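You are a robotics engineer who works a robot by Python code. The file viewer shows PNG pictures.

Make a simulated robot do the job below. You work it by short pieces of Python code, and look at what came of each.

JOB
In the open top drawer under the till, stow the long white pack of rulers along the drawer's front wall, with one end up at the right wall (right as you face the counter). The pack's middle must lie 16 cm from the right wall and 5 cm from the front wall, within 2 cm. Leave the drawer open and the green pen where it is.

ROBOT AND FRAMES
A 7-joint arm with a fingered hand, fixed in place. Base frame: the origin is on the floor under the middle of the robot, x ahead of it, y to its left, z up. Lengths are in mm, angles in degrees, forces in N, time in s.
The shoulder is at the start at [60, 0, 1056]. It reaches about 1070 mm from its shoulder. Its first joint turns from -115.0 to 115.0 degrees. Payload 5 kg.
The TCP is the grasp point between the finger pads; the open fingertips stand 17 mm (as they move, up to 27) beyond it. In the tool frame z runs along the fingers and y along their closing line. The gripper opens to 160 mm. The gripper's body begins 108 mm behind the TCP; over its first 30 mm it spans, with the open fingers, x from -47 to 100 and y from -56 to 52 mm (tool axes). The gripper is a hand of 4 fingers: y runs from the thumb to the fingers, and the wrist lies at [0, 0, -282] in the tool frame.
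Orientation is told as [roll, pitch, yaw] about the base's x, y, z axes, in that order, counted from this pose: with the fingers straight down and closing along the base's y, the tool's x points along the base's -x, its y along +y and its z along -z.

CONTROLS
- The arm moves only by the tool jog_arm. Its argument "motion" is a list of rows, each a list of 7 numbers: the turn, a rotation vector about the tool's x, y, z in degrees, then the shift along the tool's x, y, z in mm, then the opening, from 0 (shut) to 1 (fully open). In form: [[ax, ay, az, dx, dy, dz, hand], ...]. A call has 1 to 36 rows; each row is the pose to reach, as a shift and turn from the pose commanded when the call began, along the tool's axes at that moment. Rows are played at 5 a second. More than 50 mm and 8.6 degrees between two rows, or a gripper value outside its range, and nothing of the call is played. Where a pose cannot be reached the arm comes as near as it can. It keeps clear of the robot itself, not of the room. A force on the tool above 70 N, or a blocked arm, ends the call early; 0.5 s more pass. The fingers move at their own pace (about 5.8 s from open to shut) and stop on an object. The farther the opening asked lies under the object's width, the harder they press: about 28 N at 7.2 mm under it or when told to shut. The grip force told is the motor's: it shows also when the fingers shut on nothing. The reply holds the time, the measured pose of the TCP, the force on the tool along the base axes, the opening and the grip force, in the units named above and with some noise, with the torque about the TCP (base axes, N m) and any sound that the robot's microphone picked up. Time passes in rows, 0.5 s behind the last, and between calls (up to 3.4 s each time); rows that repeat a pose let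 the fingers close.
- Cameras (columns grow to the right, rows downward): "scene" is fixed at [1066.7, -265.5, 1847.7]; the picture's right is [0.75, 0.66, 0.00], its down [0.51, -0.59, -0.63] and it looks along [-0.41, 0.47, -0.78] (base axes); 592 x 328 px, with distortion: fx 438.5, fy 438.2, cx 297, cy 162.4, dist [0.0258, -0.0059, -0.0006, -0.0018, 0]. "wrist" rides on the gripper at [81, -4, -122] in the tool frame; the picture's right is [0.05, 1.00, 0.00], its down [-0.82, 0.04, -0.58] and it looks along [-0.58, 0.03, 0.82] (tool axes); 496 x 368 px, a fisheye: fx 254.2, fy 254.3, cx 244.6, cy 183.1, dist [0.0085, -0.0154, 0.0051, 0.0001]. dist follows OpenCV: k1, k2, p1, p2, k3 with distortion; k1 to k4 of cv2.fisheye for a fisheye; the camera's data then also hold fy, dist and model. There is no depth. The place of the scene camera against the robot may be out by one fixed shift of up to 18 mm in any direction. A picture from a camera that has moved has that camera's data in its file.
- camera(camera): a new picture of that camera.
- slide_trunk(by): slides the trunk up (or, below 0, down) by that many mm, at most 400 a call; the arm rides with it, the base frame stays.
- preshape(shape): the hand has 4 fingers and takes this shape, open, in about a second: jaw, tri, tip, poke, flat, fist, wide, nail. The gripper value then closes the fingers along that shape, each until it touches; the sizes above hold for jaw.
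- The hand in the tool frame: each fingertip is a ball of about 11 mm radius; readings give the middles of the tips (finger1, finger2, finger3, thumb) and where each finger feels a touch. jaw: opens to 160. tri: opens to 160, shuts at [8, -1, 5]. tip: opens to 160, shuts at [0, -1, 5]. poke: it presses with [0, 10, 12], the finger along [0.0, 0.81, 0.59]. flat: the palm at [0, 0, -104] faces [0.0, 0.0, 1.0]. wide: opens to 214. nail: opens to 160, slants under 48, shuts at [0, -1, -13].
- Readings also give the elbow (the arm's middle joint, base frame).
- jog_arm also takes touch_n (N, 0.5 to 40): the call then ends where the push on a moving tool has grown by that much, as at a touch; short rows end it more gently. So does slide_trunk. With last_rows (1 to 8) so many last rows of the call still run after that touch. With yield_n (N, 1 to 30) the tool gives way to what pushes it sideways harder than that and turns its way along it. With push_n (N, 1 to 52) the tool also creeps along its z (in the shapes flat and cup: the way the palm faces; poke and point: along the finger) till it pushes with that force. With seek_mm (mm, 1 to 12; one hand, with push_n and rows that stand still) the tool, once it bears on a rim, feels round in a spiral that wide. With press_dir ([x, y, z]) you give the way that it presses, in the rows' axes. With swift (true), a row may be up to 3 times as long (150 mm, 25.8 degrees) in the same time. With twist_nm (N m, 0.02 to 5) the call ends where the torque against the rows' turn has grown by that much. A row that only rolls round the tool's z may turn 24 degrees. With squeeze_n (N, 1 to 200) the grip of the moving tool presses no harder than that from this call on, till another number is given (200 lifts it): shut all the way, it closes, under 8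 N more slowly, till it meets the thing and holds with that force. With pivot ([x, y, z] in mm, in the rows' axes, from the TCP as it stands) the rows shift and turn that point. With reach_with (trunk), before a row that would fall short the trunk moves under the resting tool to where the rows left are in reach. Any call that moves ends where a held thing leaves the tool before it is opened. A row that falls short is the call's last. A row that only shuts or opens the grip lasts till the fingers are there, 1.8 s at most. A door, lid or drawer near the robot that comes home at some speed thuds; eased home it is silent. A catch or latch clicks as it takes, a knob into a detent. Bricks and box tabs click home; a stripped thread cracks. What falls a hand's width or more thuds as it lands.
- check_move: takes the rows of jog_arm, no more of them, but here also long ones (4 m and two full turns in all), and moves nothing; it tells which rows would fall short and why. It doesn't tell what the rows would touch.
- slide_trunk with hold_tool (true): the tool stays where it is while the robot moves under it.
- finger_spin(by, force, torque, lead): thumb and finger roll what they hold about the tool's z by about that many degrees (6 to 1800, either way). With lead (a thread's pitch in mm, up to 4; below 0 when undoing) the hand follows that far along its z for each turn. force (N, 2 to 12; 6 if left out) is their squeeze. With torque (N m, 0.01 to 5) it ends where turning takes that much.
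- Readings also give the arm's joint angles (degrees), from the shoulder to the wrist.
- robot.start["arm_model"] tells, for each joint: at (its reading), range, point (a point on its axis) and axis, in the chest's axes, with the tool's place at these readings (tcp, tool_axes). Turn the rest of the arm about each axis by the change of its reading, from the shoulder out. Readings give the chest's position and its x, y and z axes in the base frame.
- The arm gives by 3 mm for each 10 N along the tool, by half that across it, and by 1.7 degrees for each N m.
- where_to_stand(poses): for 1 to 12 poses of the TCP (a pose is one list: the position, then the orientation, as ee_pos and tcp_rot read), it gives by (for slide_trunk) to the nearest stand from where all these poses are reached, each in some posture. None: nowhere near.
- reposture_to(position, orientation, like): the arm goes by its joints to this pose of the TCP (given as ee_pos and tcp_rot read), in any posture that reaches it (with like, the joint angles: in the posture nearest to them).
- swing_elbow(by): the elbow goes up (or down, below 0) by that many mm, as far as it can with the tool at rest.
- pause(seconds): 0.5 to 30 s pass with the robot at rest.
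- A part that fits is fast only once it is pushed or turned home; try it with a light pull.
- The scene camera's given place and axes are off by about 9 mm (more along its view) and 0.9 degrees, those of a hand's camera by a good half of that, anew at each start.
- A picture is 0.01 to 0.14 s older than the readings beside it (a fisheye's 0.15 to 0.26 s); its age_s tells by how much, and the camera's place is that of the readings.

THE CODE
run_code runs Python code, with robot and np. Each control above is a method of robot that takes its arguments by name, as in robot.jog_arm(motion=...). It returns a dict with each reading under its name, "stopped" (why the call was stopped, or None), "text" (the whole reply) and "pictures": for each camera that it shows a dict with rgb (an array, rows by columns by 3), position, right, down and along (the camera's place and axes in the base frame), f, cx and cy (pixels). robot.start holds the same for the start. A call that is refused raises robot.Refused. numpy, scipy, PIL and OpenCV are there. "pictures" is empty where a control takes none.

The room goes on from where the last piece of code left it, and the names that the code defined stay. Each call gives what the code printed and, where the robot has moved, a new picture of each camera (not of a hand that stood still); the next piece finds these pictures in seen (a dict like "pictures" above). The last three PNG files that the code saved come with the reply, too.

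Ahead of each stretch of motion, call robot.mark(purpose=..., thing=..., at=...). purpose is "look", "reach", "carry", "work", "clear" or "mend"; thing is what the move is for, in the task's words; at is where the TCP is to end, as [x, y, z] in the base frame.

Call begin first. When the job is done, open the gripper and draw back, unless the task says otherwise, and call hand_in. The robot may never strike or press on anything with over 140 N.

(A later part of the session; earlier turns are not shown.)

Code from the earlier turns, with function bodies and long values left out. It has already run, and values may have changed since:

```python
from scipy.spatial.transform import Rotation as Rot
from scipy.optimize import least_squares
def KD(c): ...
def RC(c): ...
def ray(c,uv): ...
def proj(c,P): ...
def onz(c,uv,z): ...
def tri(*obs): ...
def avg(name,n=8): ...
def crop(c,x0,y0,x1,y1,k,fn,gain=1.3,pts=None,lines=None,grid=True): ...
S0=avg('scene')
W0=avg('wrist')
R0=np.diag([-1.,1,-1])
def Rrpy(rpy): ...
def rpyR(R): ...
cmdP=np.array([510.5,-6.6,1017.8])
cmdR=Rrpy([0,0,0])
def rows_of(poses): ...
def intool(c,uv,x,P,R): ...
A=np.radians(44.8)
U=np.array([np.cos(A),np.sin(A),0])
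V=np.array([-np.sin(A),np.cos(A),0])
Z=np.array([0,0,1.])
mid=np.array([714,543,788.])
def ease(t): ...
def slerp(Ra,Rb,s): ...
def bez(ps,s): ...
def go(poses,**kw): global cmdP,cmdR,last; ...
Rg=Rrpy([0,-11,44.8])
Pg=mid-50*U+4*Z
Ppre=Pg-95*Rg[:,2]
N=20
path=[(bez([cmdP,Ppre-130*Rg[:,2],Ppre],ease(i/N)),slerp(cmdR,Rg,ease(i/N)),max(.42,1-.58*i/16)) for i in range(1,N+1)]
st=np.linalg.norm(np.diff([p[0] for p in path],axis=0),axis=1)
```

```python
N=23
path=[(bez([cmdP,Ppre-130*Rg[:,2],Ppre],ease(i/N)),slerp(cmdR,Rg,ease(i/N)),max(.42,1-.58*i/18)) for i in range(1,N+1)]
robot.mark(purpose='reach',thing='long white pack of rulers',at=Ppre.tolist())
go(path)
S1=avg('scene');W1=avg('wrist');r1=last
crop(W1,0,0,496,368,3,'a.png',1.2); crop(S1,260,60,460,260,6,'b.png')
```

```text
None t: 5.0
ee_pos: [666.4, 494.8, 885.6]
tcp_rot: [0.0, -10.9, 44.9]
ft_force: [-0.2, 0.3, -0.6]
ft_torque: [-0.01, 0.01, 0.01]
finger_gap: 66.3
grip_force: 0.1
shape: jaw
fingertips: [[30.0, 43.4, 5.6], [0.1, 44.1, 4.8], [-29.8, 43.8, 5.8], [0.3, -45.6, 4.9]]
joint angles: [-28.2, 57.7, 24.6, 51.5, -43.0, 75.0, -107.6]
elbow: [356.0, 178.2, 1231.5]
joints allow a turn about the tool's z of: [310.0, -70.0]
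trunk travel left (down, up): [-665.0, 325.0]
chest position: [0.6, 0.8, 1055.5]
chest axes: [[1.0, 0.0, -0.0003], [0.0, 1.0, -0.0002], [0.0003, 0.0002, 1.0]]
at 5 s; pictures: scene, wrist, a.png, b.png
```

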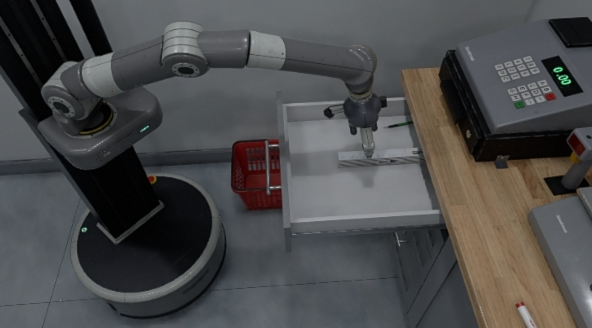

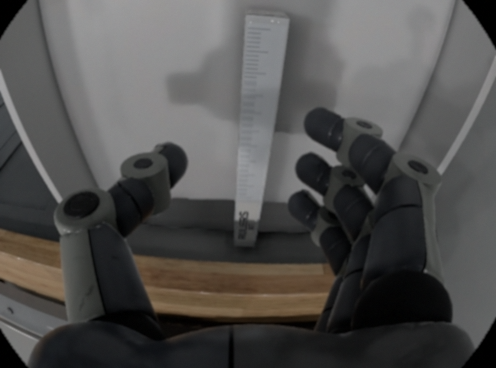

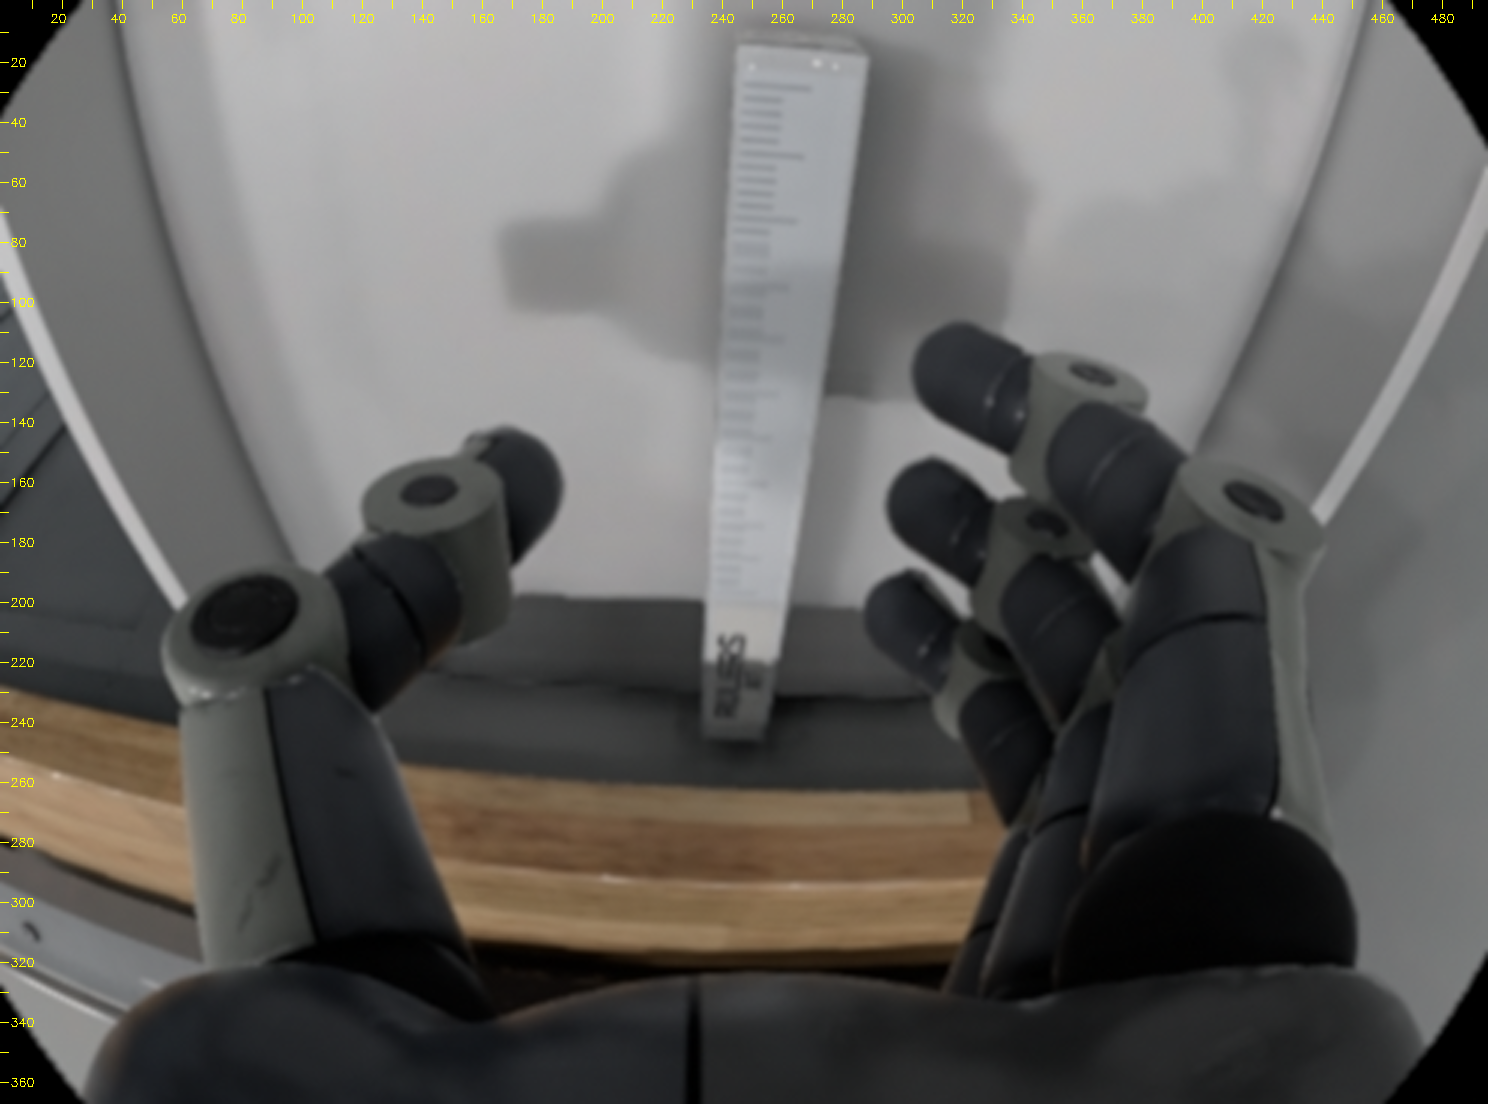

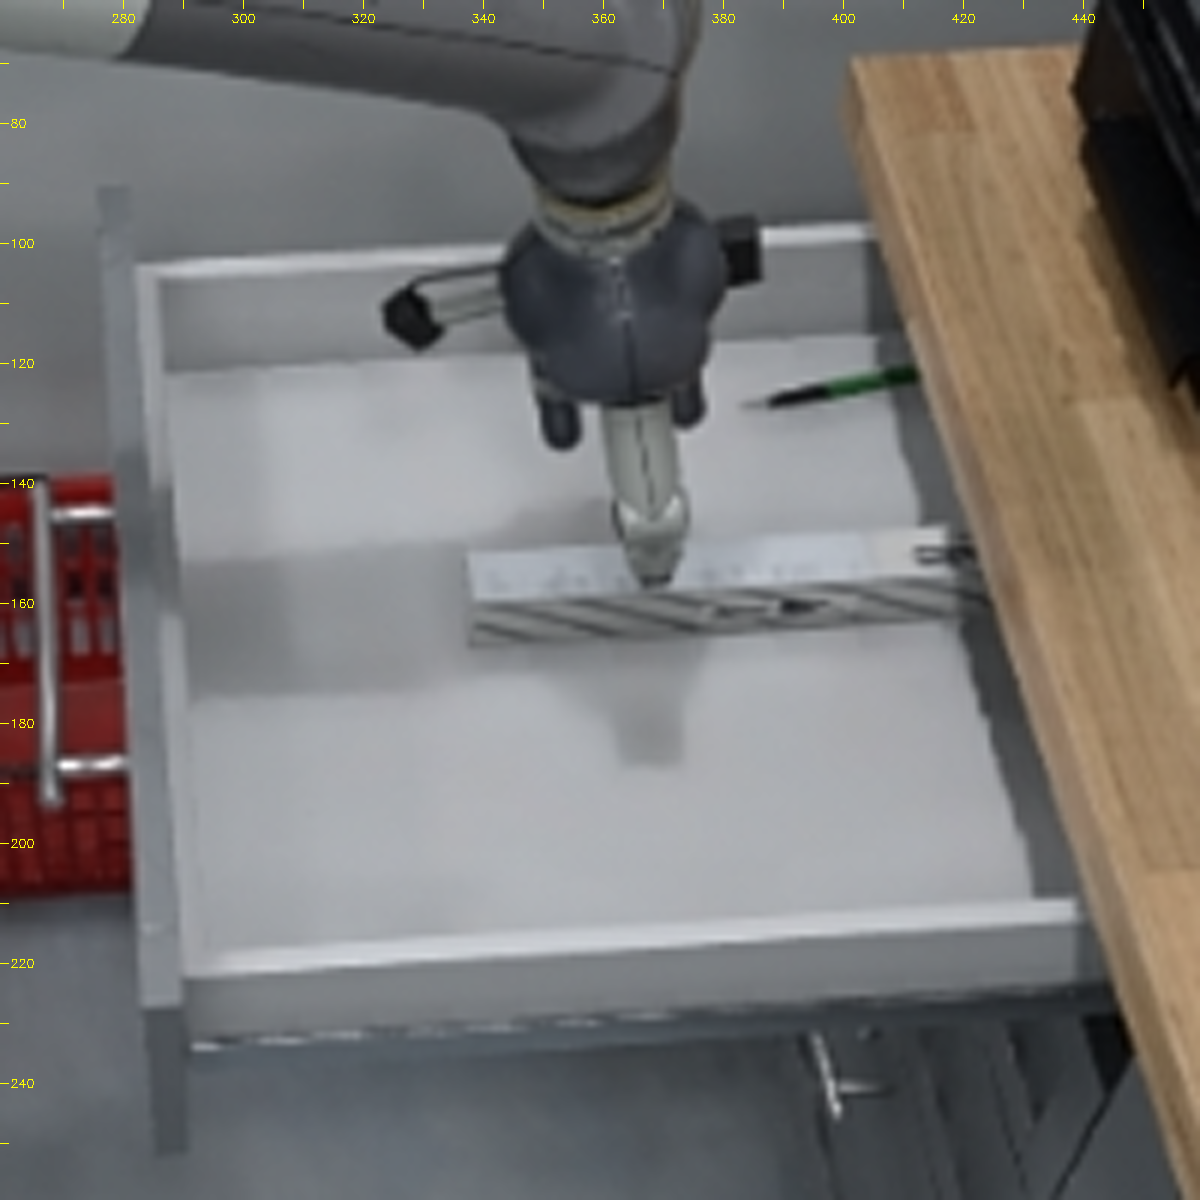

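```python
crop(W1,225,0,310,50,12,'a.png',1.3)
crop(W1,205,200,290,300,11,'b.png',2.2)
crop(S1,268,85,310,260,8,'c.png',1.5)
P1=np.array(r1['ee_pos']);R1=Rrpy(r1['tcp_rot'])
for nm,uv,x in [('th j2',(81,203),12),('th j2 out',(53,215),12),('th j3',(142,162),11),('th j3 out',(120,167),11),('th tip',(168,162),0),('f j2',(417,166),42),('f j2 out',(440,180),42),('f j3',(363.5,123.5),41),('f1 tip',(321,123),30),('f2 tip',(310.5,167),0),('f3 tip',(301,203),-30)]:
    print(nm,intool(W1,uv,x,P1,R1))
print(tri((W0,(452.7,169.5)),(W1,(244.7,13.7))),tri((W0,(462.5,162.5)),(W1,(288.5,17.5))))
print(tri((W0,(462.5,240)),(W1,(233.5,245.5))),tri((W0,(470,234)),(W1,(253.5,246))))
```

```text
th j2 [ 12.  -76.6 -45.9]
th j2 out [ 12.  -88.2 -56. ]
th j3 [ 11.  -57.8  -6.6]
th j3 out [ 11.  -69.4 -12.4]
th tip [  0.  -48.4  12.4]
f j2 [ 42.   67.  -50.5]
f j2 out [ 42.   73.5 -59.8]
f j3 [41.  60.7 -7.4]
f1 tip [30.  45.1 15.6]
f2 tip [ 0.  43.3 13.4]
f3 tip [-30.   42.3  13.1]
(array([617.3, 438.3, 789.1]), [1.7, 1.7]) (array([595.5, 460.7, 790.7]), [3.3, 3.3])
(array([859.6, 679.3, 780.6]), [0.8, 0.8]) (array([839.8, 707.2, 776.9]), [0.7, 0.7])
at 5 s; pictures: a.png, b.png, c.png
```

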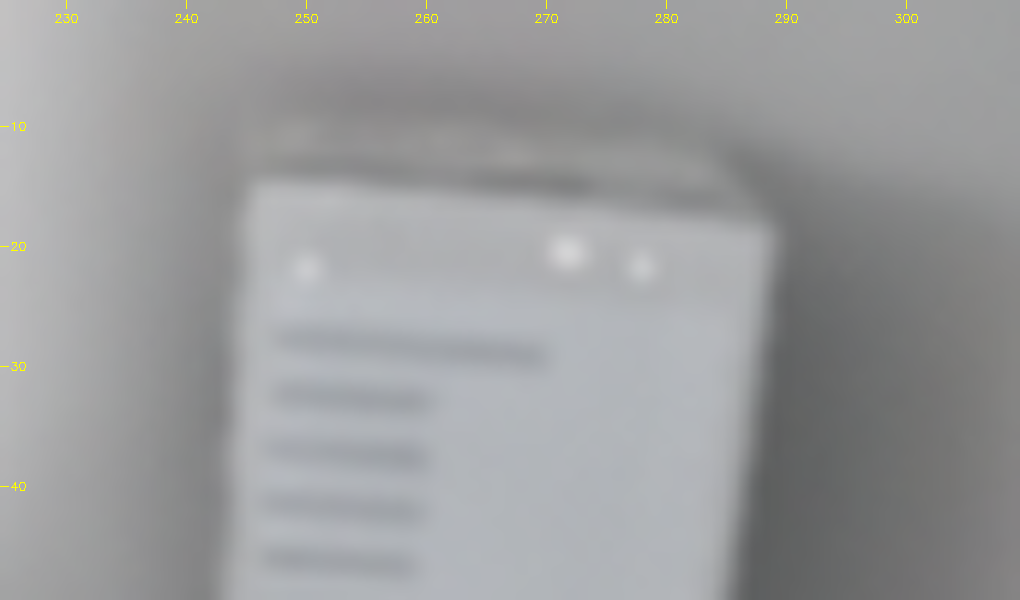

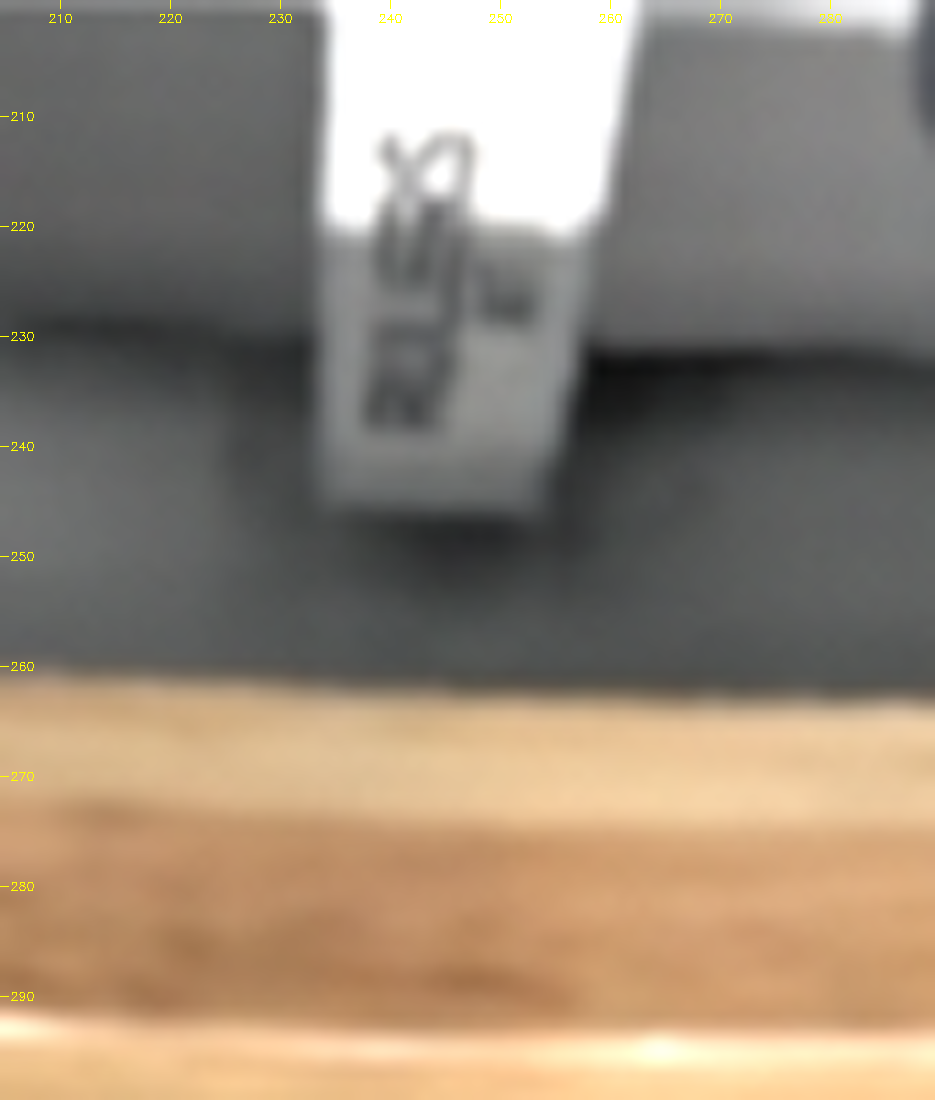

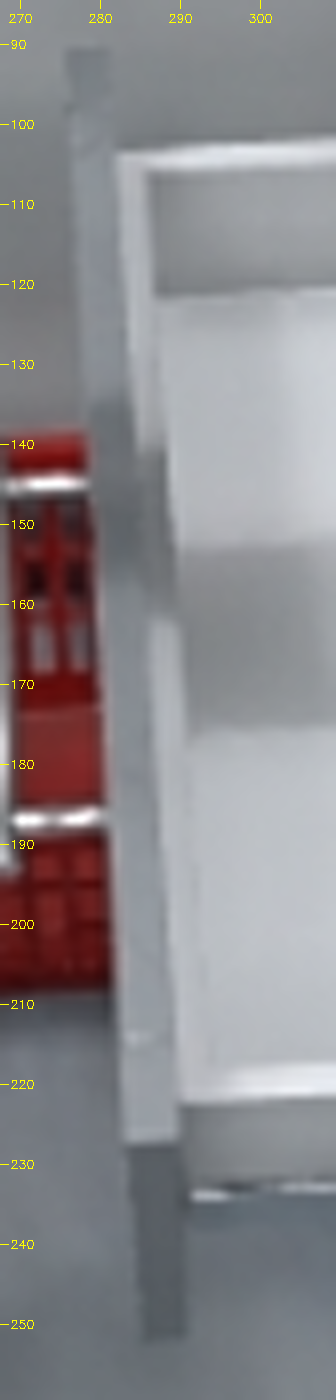

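```python
par0=dict(A=45.,uF=595,vR=-350,vL=80,zF=760,zT=835,t=12,uP=562,zP=865,zP0=730,vP0=-380,vP1=110,uB=1070,uC=1000,zC0=870,zC1=905,pu=900,pv=-110,pa=0,L=310,W=32,H=35,penu=915,penv=25,
 sx=0,sy=0,sz=0,sa=0,sb=0,sc=0,wx=0,wy=0,wz=0,wa=0,wb=0,wc=0)
def fixcam(c,p):
    k='w' if c['model']=='fisheye' else 's'
    R=RC(c); d=dict(c); d['position']=np.array(c['position'])+R@np.array([p[k+'x'],p[k+'y'],p[k+'z']])
    R=R@Rot.from_rotvec([p[k+'a'],p[k+'b'],p[k+'c']],degrees=True).as_matrix()
    d['right'],d['down'],d['along']=R.T; return d
def D(p,u,v,z):
    a=np.radians(p['A']); return np.array([u*np.cos(a)-v*np.sin(a),u*np.sin(a)+v*np.cos(a),z])
def PK(p,i,j,k,pre='p'):
    a=np.radians(p[pre+'a']); l=i*p['L']/2; w=j*p['W']/2
    return D(p,p[pre+'u']+l*np.cos(a)-w*np.sin(a),p[pre+'v']+l*np.sin(a)+w*np.cos(a),p['zF']+k*p['H'])
def model(p):
    P={'nR':PK(p,-1,-1,1),'nL':PK(p,-1,1,1),'fR':PK(p,1,-1,1),'fL':PK(p,1,1,1),'nRb':PK(p,-1,-1,0),'nLb':PK(p,-1,1,0),'fRb':PK(p,1,-1,0),
     'P00':D(p,p['uP'],p['vP0'],p['zP']),'P10':D(p,p['uF']-p['t'],p['vP0'],p['zP']),'P00b':D(p,p['uP'],p['vP0'],p['zP0']),'P10b':D(p,p['uF']-p['t'],p['vP0'],p['zP0']),
     'P01':D(p,p['uP'],p['vP1'],p['zP']),'P11':D(p,p['uF']-p['t'],p['vP1'],p['zP']),'FLt':D(p,p['uF'],p['vL'],p['zT']),'FLb':D(p,p['uF'],p['vL'],p['zF'])}
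    lu=lambda v,z:(D(p,p['uF'],v,z),D(p,p['uB'],v,z)); lv=lambda u,z:(D(p,u,p['vR'],z),D(p,u,p['vL'],z))
    Ls={'pR':(P['nR'],P['fR']),'pL':(P['nL'],P['fL']),'pRb':(P['nRb'],P['fRb']),'pn':(P['nR'],P['nL']),'pf':(P['fR'],P['fL']),
     'Rti':lu(p['vR'],p['zT']),'Rto':lu(p['vR']-p['t'],p['zT']),'Rb':lu(p['vR'],p['zF']),'Lti':lu(p['vL'],p['zT']),'Lto':lu(p['vL']+p['t'],p['zT']),'Lb':lu(p['vL'],p['zF']),
     'Fti':lv(p['uF'],p['zT']),'Fb':lv(p['uF'],p['zF']),'Pi':(P['P10'],P['P11']),'Po':(P['P00'],P['P01']),'Bb':lv(p['uB'],p['zF']),'C0':lv(p['uC'],p['zC0']),'C1':lv(p['uC'],p['zC1'])}
    return P,Ls
cams={'S0':S0,'W0':W0,'W1':W1}
pobs=[('S0','nR',(337.8,159.5)),('S0','nL',(337.2,151.6)),('S0','nRb',(337.5,167.3)),('S0','P00',(283,227.2)),('S0','P10',(289.7,227)),('S0','P00b',(285.2,252.3)),('S0','P10b',(290.7,252)),('S0','P01',(275.7,90.6)),('S0','P11',(281.2,90.4)),('S0','FLt',(286,106)),('S0','FLb',(287,121.7)),
('W0','nR',(452.7,169.8)),('W0','nL',(463,162.7)),('W0','nRb',(443.3,161.3)),('W0','nLb',(453.5,153.7)),('W0','fR',(463,239.7)),('W0','fL',(470.5,234.5)),('W0','P00',(325.7,210.7)),('W0','P10',(331.3,217)),('W0','P00b',(308.7,163)),
('W1','nR',(245,14.2)),('W1','nL',(289.3,18.3)),('W1','fR',(233.5,245.7)),('W1','fL',(254,246.5))]
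def edge(c,uv,n,sign,w=3):
    g=c['rgb'].mean(2).astype(np.float32); n=np.array(n,float); n/=np.linalg.norm(n); t=np.array([-n[1],n[0]])
    from scipy.ndimage import map_coordinates
    s=np.arange(-w-.5,w+.51,.1); pr=0
    for o in (-1.5,0,1.5):
        q=np.array(uv)+s[:,None]*n+o*t; pr=pr+map_coordinates(g,[q[:,1],q[:,0]],order=3,mode='nearest')
    d=(pr[10:]-pr[:-10]); d=np.abs(d) if sign==0 else d*sign
    return np.array(uv)+s[5+np.argmax(d)]*n
lobs=[]
def addl(cn,ln,pts,n,sign,w=2.5):
    for q in pts: lobs.append((cn,ln,edge(cams[cn],q,n,sign,w)))
addl('S0','pL',[(345,151),(375,149.5),(405,148)],(0,1),1,1.5); addl('S0','pR',[(345,159),(375,157.5),(405,156)],(0,1),-1,1.5); addl('S0','pRb',[(345,167),(375,165),(405,163.4)],(0,1),1,1)
addl('S0','Lto',[(295,103),(345,100),(400,97)],(0,1),1,1.5); addl('S0','Lti',[(295,105.5),(345,102.7),(400,99.5)],(0,1),-1,1.5); addl('S0','Lb',[(295,121.3),(345,118.6),(400,115.5)],(0,1),1,1.5)
addl('S0','Rto',[(300,221.7),(360,218),(430,213.3)],(0,1),-1,1.5); addl('S0','Rti',[(305,217.8),(360,214.3),(435,209.3)],(0,1),1,1.5)
addl('S0','Fti',[(286.2,110),(286.6,117)],(1,0),-1,1.5)
addl('W0','Pi',[(430,150.5),(460,126.5),(490,102)],(.6,.8),1); addl('W0','Po',[(432,138),(460,116),(490,92)],(.6,.8),1)
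addl('W0','pR',[(454.5,180),(457.5,200),(460,218)],(1,0),1,1.5); addl('W0','pL',[(464.5,172),(470,215)],(1,0),-1,1.5)
addl('W0','C0',[(452,261),(470,247),(490,232)],(.6,.8),1); addl('W0','C1',[(452,276),(470,263),(490,248)],(.6,.8),1,2)
addl('W1','pR',[(242.5,45),(235.5,170),(234.3,210)],(1,0),1,1.5); lobs.pop(-2); addl('W1','pL',[(286,40),(280,85),(275,120),(260.5,210)],(1,0),-1,2)
addl('W1','Rti',[(5,80),(27,135),(54,188)],(.9,-.4),-1,4); addl('W1','Rto',[(5,103),(25,146),(50,193)],(.9,-.4),1,4); addl('W1','Rb',[(42,30),(58,95),(88,170)],(.95,-.3),1,4)
addl('W1','Lti',[(488,72),(467,118),(443,158)],(.9,.45),1,4); addl('W1','Lto',[(490,85),(470,126),(447,164)],(.9,.45),-1,4); addl('W1','Lb',[(447,25),(430,80),(405,135)],(.9,.35),-1,4)
addl('W1','C0',[(150,255),(210,261),(280,263.5),(320,263)],(0,1),1,3); addl('W1','C1',[(160,287.5),(210,291),(280,292.5),(320,291)],(0,1),1,2)
addl('W1','Bb',[(180,226),(215,229),(275,231),(300,231)],(0,1),-1,2); addl('W0','Bb',[(448,239.5),(478,217.5),(490,208)],(.6,.8),-1,2)
# the fingertips in the scene pictures tie that camera to the robot
kobs=[('S0',np.array([509.9,-98.5,1013.4]),(154.5,222),2),('S0',np.array([540.6,84,1010.4]),(226,176.5),2),
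      ('S0',P1+R1@np.array([30,43.4,5.6]),(353.2,130.7),1.5),('S0',P1+R1@np.array([-29.8,43.8,5.8]),(373.8,127),1.5),('S0',P1+R1@np.array([.3,-45.6,4.9]),(368.3,153),1.5)]
def resid(x,keys):
    p=dict(zip(keys,x)); P,Ls=model(p); C={k:fixcam(c,p) for k,c in cams.items()}; r=[]
    for cn,pn,uv in pobs: r+=list((proj(C[cn],P[pn])[0]-uv)/.6)
    for cn,X,uv,sg in kobs: r+=list((proj(C[cn],X)[0]-uv)/sg)
    for cn,ln,uv in lobs:
        a,b=Ls[ln]; o=C[cn]['position']; n=np.cross(a-o,b-o); r.append(n@ray(C[cn],uv)/np.linalg.norm(n)*C[cn]['f']/.6)
    r+=[p['sx']/10,p['sy']/10,p['sz']/12,p['sa']/.6,p['sb']/.6,p['sc']/.6,p['wx']/3,p['wy']/3,p['wz']/4,p['wa']/.35,p['wb']/.35,p['wc']/.35,p['penu']-915,p['penv']-25]
    return np.array(r)
def fit(p0):
    keys=list(p0); so=least_squares(resid,[p0[k] for k in keys],args=(keys,),loss='soft_l1',f_scale=2)
    sd=np.sqrt(np.diag(np.linalg.pinv(so.jac.T@so.jac))); p=dict(zip(keys,so.x))
    print(', '.join(f'{k} {p[k]:.1f}±{s:.1f}' for k,s in zip(keys,sd))); print(so.fun); return p
par=fit(par0)
Ls=list(model(par)[1].values())
crop(fixcam(W1,par),0,0,496,368,3,'a.png',1.2,lines=Ls); crop(fixcam(S0,par),260,60,460,260,6,'b.png',lines=Ls)
print(proj(fixcam(W1,par),[P1+R1@np.array(f) for f in r1['fingertips']]))
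```

```text
A 45.0±0.2, uF 596.8±1.6, vR -338.4±3.0, vL 85.0±3.0, zF 757.6±3.1, zT 832.3±3.0, t 13.0±0.6, uP 566.3±1.5, zP 862.4±3.0, zP0 722.4±3.8, vP0 -382.0±2.6, vP1 126.8±3.6, uB 1076.8±3.3, uC 973.4±16.8, zC0 869.0±8.5, zC1 905.6±6.4, pu 904.0±2.5, pv -107.1±2.9, pa 0.2±0.2, L 320.1±2.6, W 32.4±0.4, H 38.6±1.1, penu 915.0±1.0, penv 25.0±1.0, sx 7.2±5.7, sy 2.6±5.8, sz 3.4±5.8, sa -0.8±0.3, sb -0.5±0.2, sc 0.3±0.2, wx 0.8±1.9, wy -0.3±2.1, wz -2.9±2.8, wa -0.2±0.2, wb 0.4±0.1, wc -0.5±0.1
[ 0.5  1.1 -0.7  0.6 -0.3  0.9  0.   0.2  0.3 -0.2 -0.8  0.2  0.5 -0.
 -0.2  0.1 -0.4 -0.1 -0.2 -0.3 -0.7 -0.1  0.5  1.4  0.7 -0.5 -0.  -0.5
 -0.2 -0.8 -0.5  0.8  0.2 -0.5  0.7 -0.1  0.  -0.4 -0.9  0.4  0.6  0.3
  0.   0.  -0.2 -0.   0.2 -0.1  0.4 -0.8  0.4  0.4  0.7  0.   0.3  0.
  0.6 -0.7  0.1 -0.2  0.  -0.2 -0.3 -0.2  0.1 -0.3 -0.1 -0.   0.6 -0.1
  0.3 -0.2 -0.1  0.4  0.2  0.2 -0.2  0.2 -0.2  0.5  0.7  0.5 -0.5 -0.4
 -0.1  0.1  0.2 -0.5 -0.1  0.2 -0.1  0.2  0.4 -0.2 -0.1  0.1 -0.  -0.2
 -0.1 -0.2 -0.5 -0.2  0.7 -0.1  0.  -0.1 -0.4  0.3 -0.1 -0.2  0.2 -0.1
 -0.  -0.4 -0.2 -0.4 -0.  -0.1 -0.1  0.  -0.1 -0.2 -0.1 -0.1  0.   0.1
 -0.2  0.   0.1  0.6 -0.  -0.4  0.2 -0.1 -0.5  0.2  0.3  0.1  0.1  0.1
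  0.7  0.3  0.3 -1.3 -0.8  0.5  0.3 -0.1 -0.7 -0.7  1.1 -1.5  0.   0. ]
[[319.  130.6]
 [310.7 174.5]
 [300.9 209.1]
 [167.9 166.9]]
at 5 s; pictures: a.png, b.png
```

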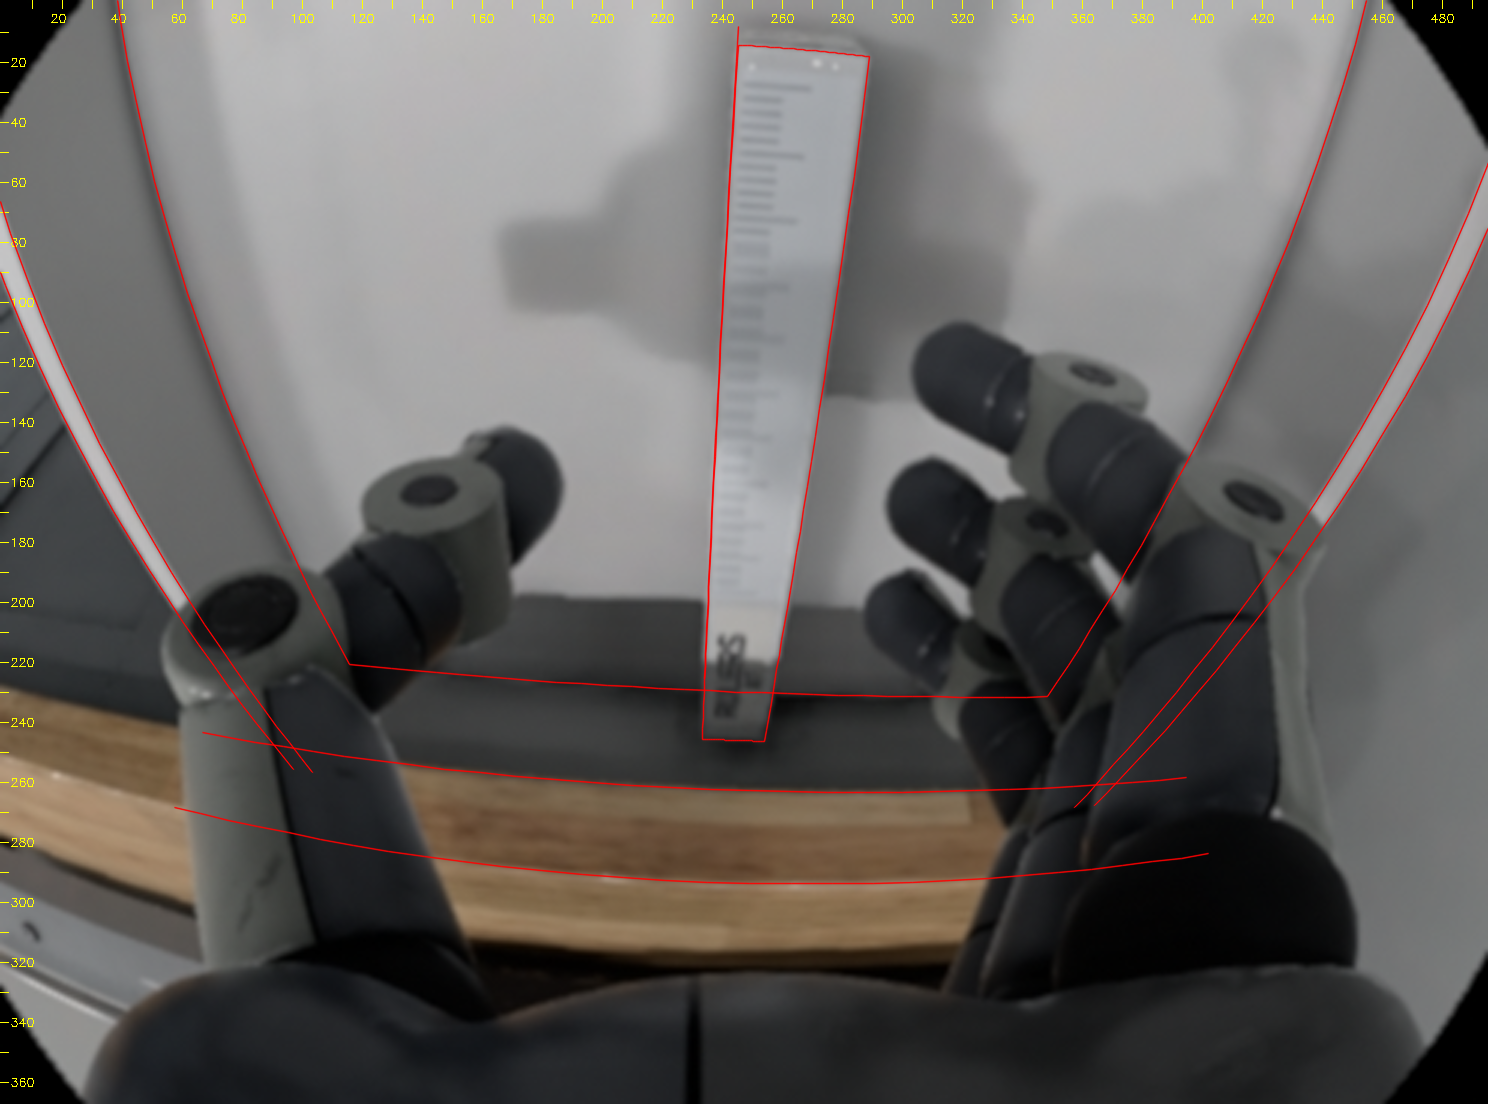

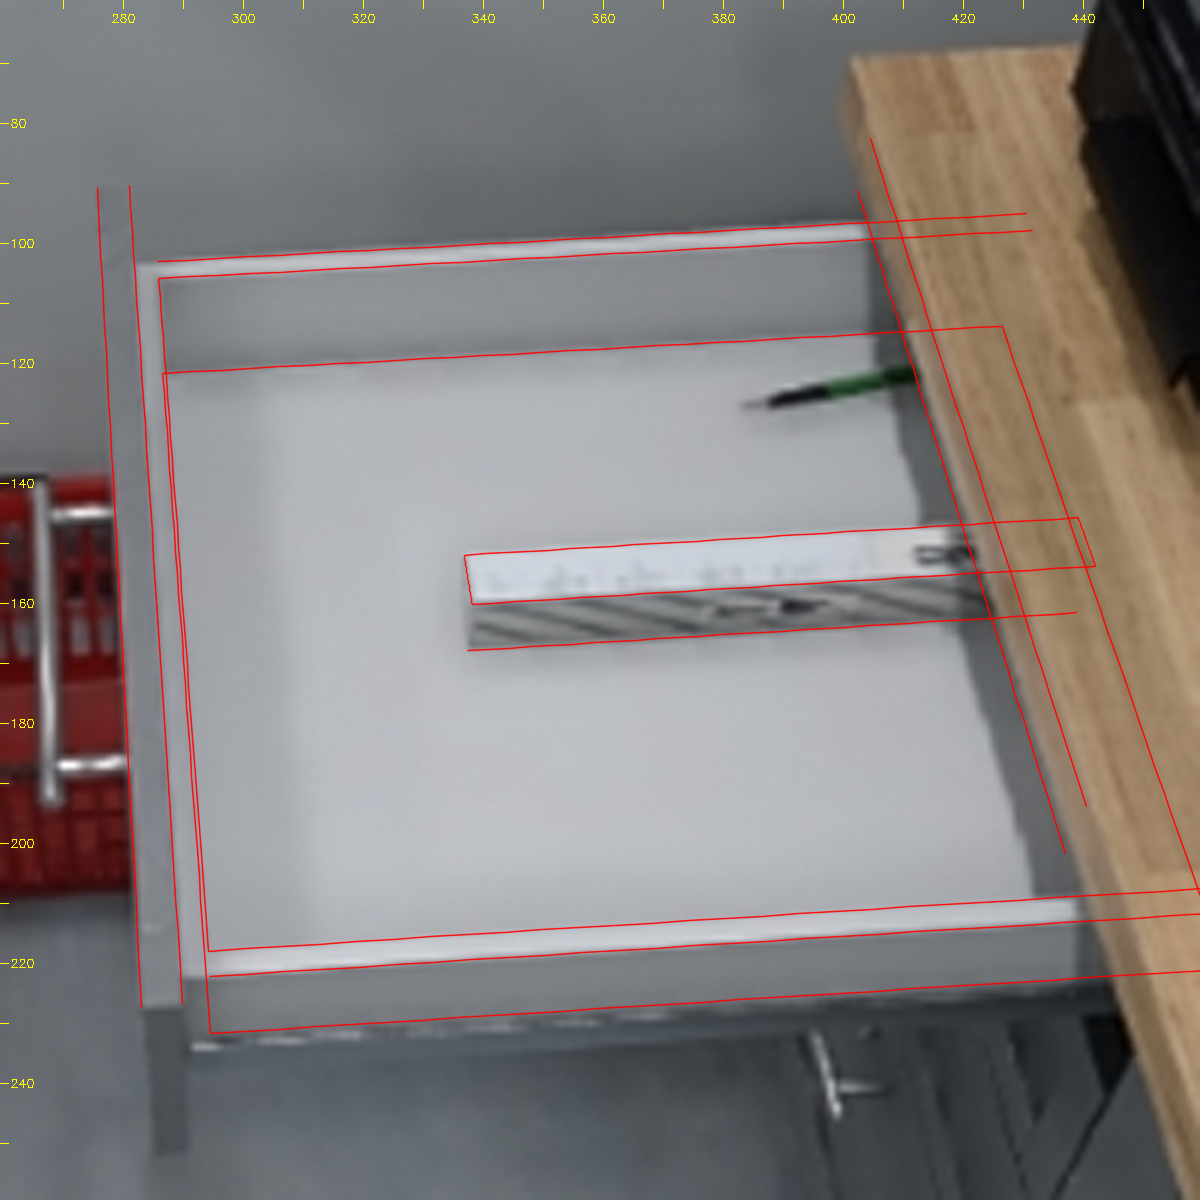

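```python
for f,uv in zip(r1['fingertips'],[(321,123),(310.5,167),(301,203),(168,162)]): kobs.append(('W1',P1+R1@np.array(f),uv,4))
addl('S0','C1',[(412,105),(430,165),(448,222)],(1,-.3),1,2)
for i in range(3): lobs.pop()
addl('S0','C0',[(406.5,104),(417.5,138),(433,188)],(1,-.3),1,2)
par=fit(par)
A=np.radians(par['A']); U=np.array([np.cos(A),np.sin(A),0]); V=np.array([-np.sin(A),np.cos(A),0])
yawg=par['A']+par['pa']; Rg=Rrpy([0,-14,yawg])
tipc=D(par,par['pu']-44,par['pv']-.2,par['zF']+23)   # middle between the tips
Pg=tipc-Rg@np.array([0,-1,5.])
print(Pg,np.linalg.norm(Pg-282*Rg[:,2]-[60,0,1056]))
N=9
path=[(cmdP+(Pg-cmdP)*ease(i/N),slerp(cmdR,Rg,ease(i/N)),.42-.08*max(0,i-6)/3) for i in range(1,N+1)]+[(Pg,Rg,0)]
ck=robot.check_move(motion=rows_of(path))['text']; print(ck)
if ck.startswith('every'):
    robot.mark(purpose='reach',thing='long white pack of rulers',at=Pg.tolist())
    r2=go(path,squeeze_n=22)
    S2=avg('scene');W2=avg('wrist')
    Ls=list(model(par)[1].values())
    crop(fixcam(W2,par),0,0,496,368,3,'a.png',1.2,lines=Ls); crop(S2,260,60,460,260,6,'b.png')
```

```text
A 45.1±0.2, uF 597.7±1.5, vR -340.3±2.7, vL 84.0±2.9, zF 759.9±2.4, zT 834.7±2.3, t 13.1±0.6, uP 567.1±1.4, zP 864.9±2.3, zP0 725.2±3.2, vP0 -384.0±2.3, vP1 125.5±3.5, uB 1079.0±2.9, uC 978.0±3.0, zC0 870.3±2.6, zC1 907.4±2.4, pu 905.8±2.3, pv -108.6±2.8, pa 0.2±0.2, L 321.1±2.5, W 32.5±0.4, H 38.7±1.1, penu 915.0±1.0, penv 25.0±1.0, sx 8.0±5.6, sy 3.9±5.6, sz 0.7±5.0, sa -0.7±0.2, sb -0.5±0.2, sc 0.2±0.2, wx 0.0±1.1, wy 2.7±1.2, wz -3.9±2.3, wa -0.3±0.1, wb 0.5±0.1, wc -0.6±0.1
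[ 0.7  1.1 -0.5  0.6 -0.1  1.   0.1  0.2  0.4 -0.2 -0.8  0.2  0.5 -0.
 -0.2  0.1 -0.5 -0.  -0.2 -0.4 -0.8 -0.1  0.5  1.4  0.7 -0.5  0.  -0.5
 -0.2 -0.8 -0.5  0.8  0.2 -0.5  0.7 -0.1  0.  -0.5 -0.9  0.4  0.6  0.2
  0.  -0.1 -0.2  0.   0.1 -0.1  0.3 -0.9  0.2  0.4  0.4  0.3  0.   0.3
  0.2 -0.5 -0.4  0.7  0.1  0.7  0.1  0.4  0.3  0.   0.1 -0.2  0.  -0.2
 -0.3 -0.2  0.  -0.4 -0.1  0.1  0.7 -0.1  0.4 -0.1 -0.1  0.4  0.2  0.2
 -0.2  0.2 -0.2  0.5  0.8  0.6 -0.5 -0.4 -0.1  0.   0.2 -0.5 -0.1  0.1
 -0.1  0.3  0.4 -0.2 -0.1  0.1  0.1 -0.1 -0.2 -0.3 -0.6 -0.3  0.7 -0.1
  0.  -0.1 -0.4  0.3 -0.1 -0.2  0.1 -0.1 -0.  -0.4 -0.2 -0.4 -0.  -0.1
 -0.2  0.1 -0.1 -0.3  0.  -0.1 -0.1  0.1 -0.2  0.   0.1  0.6 -0.  -0.3
  0.2 -0.1 -0.5  0.2  0.3  0.1  0.1  0.1 -0.1 -0.1  0.1  0.8  0.4  0.1
 -1.2 -0.8  0.4  0.   0.9 -1.  -0.8  1.4 -1.7  0.   0. ]
[684.1 533.2 787.8] 752.8851173876891
every row is in reach
fingertips at the last pose, as now bent (base frame): [[634.0, 544.0, 775.0], [654.0, 565.0, 782.0], [674.0, 586.0, 790.0], [718.0, 501.0, 784.0]]
None t: 8.2
ee_pos: [687.9, 532.0, 809.8]
tcp_rot: [-0.5, -14.6, 45.1]
ft_force: [2.9, -2.7, 35.3]
ft_torque: [-0.13, 0.01, -0.07]
finger_gap: 19.8
grip_force: 22.5
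shape: jaw
fingertips: [[29.2, 18.5, 4.7], [-0.6, 16.7, 3.9], [-29.6, 12.0, 3.2], [-0.6, -4.1, -7.1]]
touch: [[30.6, 10.3, 5.4], [1.6, 8.0, 7.5], -, [5.9, -0.5, 6.9]]
joint angles: [-31.6, 68.4, 23.6, 42.4, -43.2, 68.1, -105.0]
elbow: [368.1, 210.2, 1165.2]
joints allow a turn about the tool's z of: [300.0, -70.0]
trunk travel left (down, up): [-665.0, 325.0]
chest position: [-1.8, -1.9, 1056.7]
chest axes: [[1.0, 0.0002, 0.0022], [-0.0002, 1.0, 0.002], [-0.0022, -0.002, 1.0]]
at 8 s; pictures: scene, wrist, a.png, b.png
```

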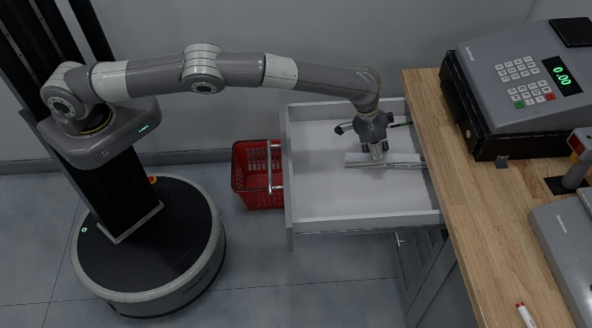

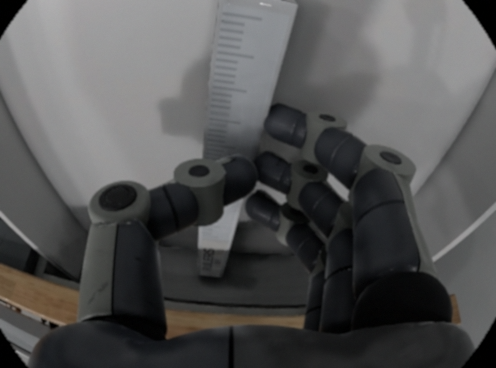

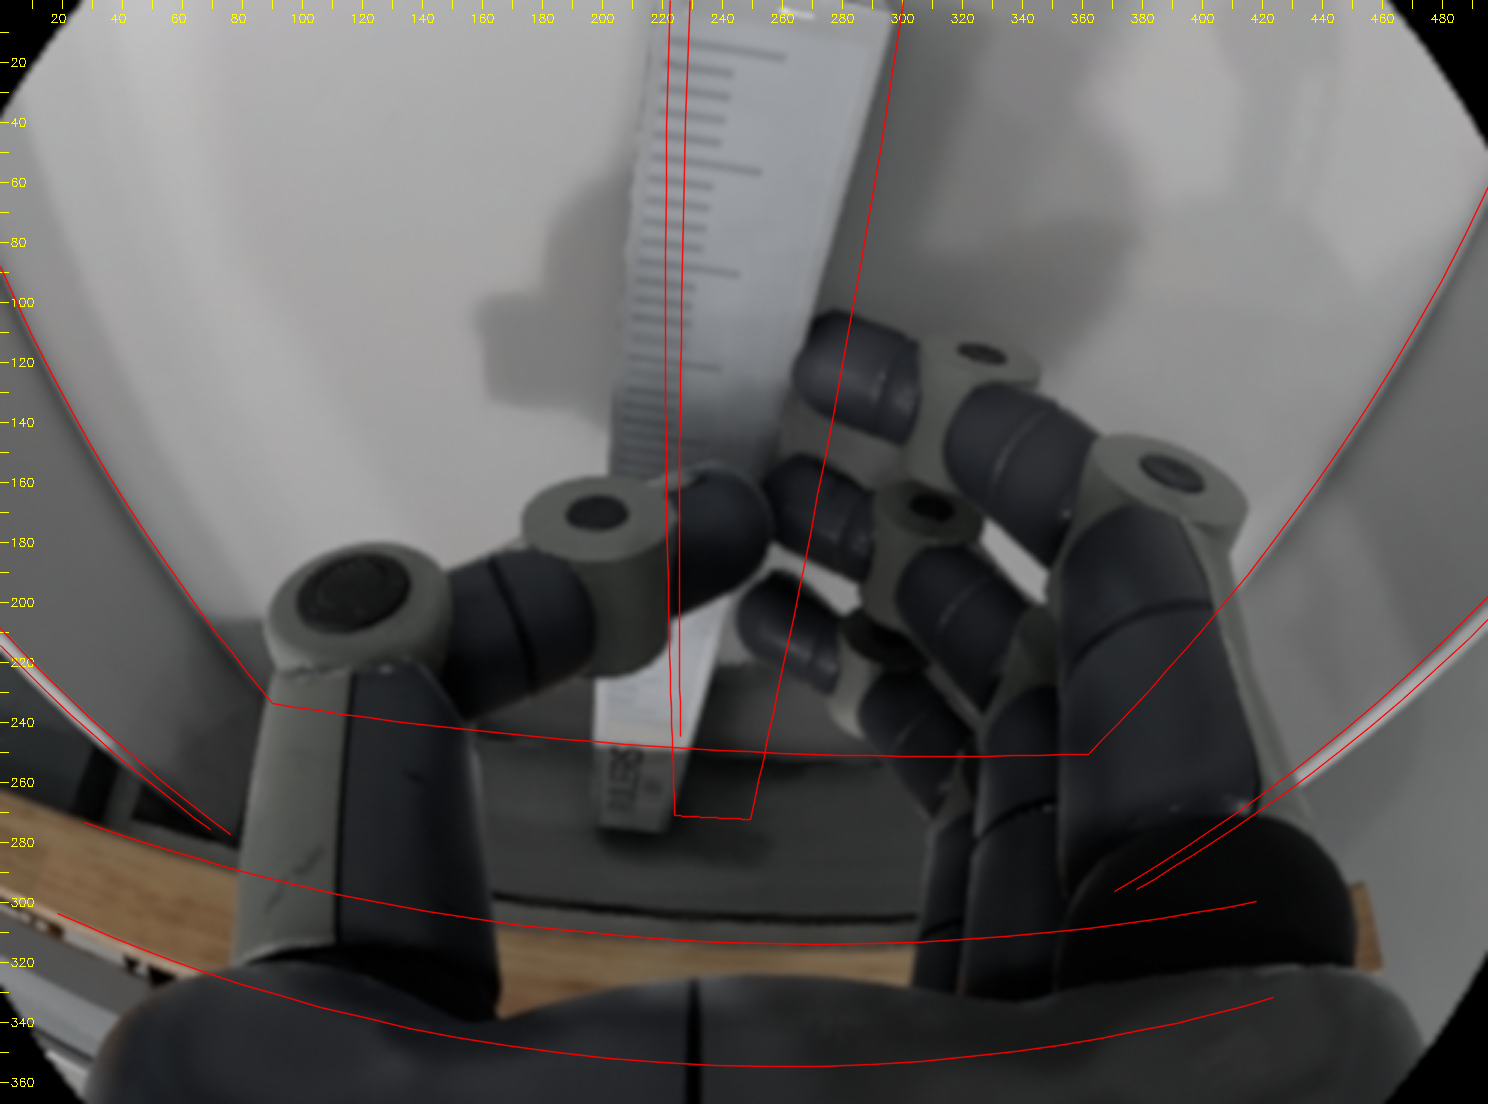

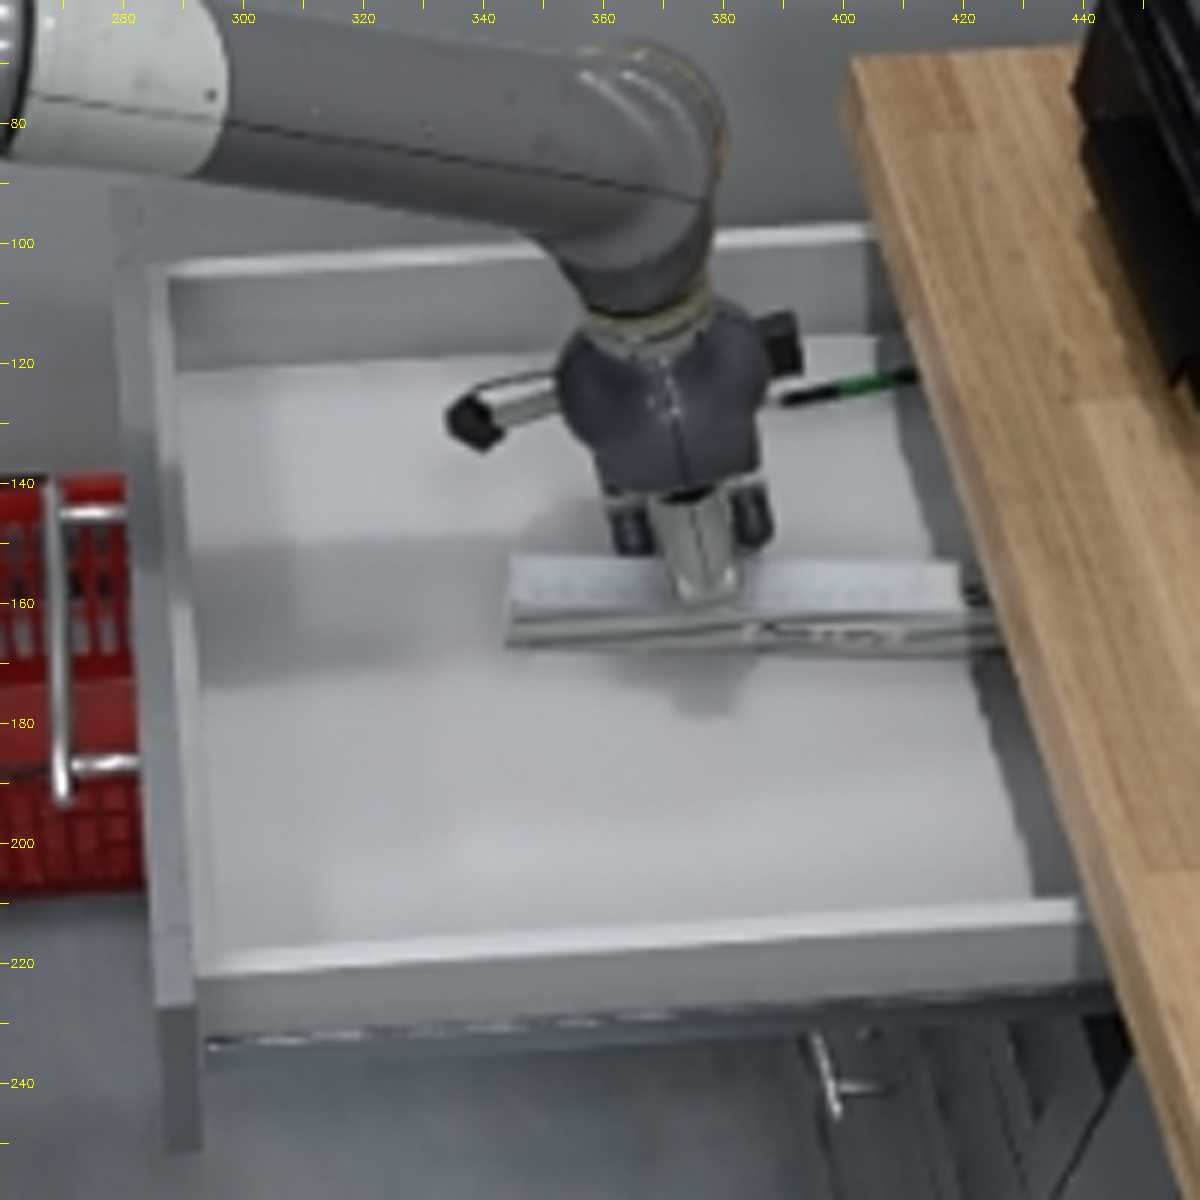

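```python
c=fixcam(S2,par); zt=par['zF']+par['H']
a=onz(c,(344.3,159.6),zt); b=onz(c,(419,161.3),zt); print(a@U,a@V,b@U,b@V)
da=np.degrees(np.arctan2((b-a)@V,(b-a)@U)); print(da)
Rg2=Rrpy([0,-15,par['A']+da])
Pup=Pg+48*Z-4*U-12*V
path=[(Pg+14*Z,Rg,.15),(Pg+28*Z-1*U,Rg,.15),(Pg+39*Z-2*U-1*V,slerp(Rg,Rg2,.1),.22),(Pg+45*Z-3*U-4*V,slerp(Rg,Rg2,.35),.3),(Pg+48*Z-4*U-9*V,slerp(Rg,Rg2,.75),.4),(Pup,Rg2,.45),(Pup,Rg2,.5)]
robot.mark(purpose='mend',thing='long white pack of rulers',at=Pup.tolist())
r3=go(path); print(Pup)
S3=avg('scene');W3=avg('wrist')
crop(fixcam(W3,par),0,0,496,368,3,'a.png',1.2,lines=Ls); crop(S3,260,85,460,260,7,'b.png')
```

```text
763.938992992731 -124.6785004469493 988.3605503052671 -148.150823657265
-5.970875175482499
None t: 10.3
ee_pos: [690.6, 521.8, 836.4]
tcp_rot: [0.1, -14.9, 39.3]
ft_force: [0.1, 0.0, 0.2]
ft_torque: [-0.01, 0.0, 0.01]
finger_gap: 78.9
grip_force: 0.1
shape: jaw
fingertips: [[30.3, 50.1, 5.6], [0.3, 50.3, 6.5], [-30.0, 50.1, 5.8], [0.7, -51.2, 3.6]]
joint angles: [-30.8, 64.0, 22.6, 46.5, -42.2, 67.8, -99.1]
elbow: [364.9, 201.5, 1191.6]
joints allow a turn about the tool's z of: [300.0, -80.0]
trunk travel left (down, up): [-665.0, 325.0]
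chest position: [0.8, -0.6, 1054.8]
chest axes: [[1.0, 0.0, -0.0001], [0.0, 1.0, -0.0003], [0.0001, 0.0003, 1.0]]
[689.8 521.9 835.8]
at 10 s; pictures: scene, wrist, a.png, b.png
```

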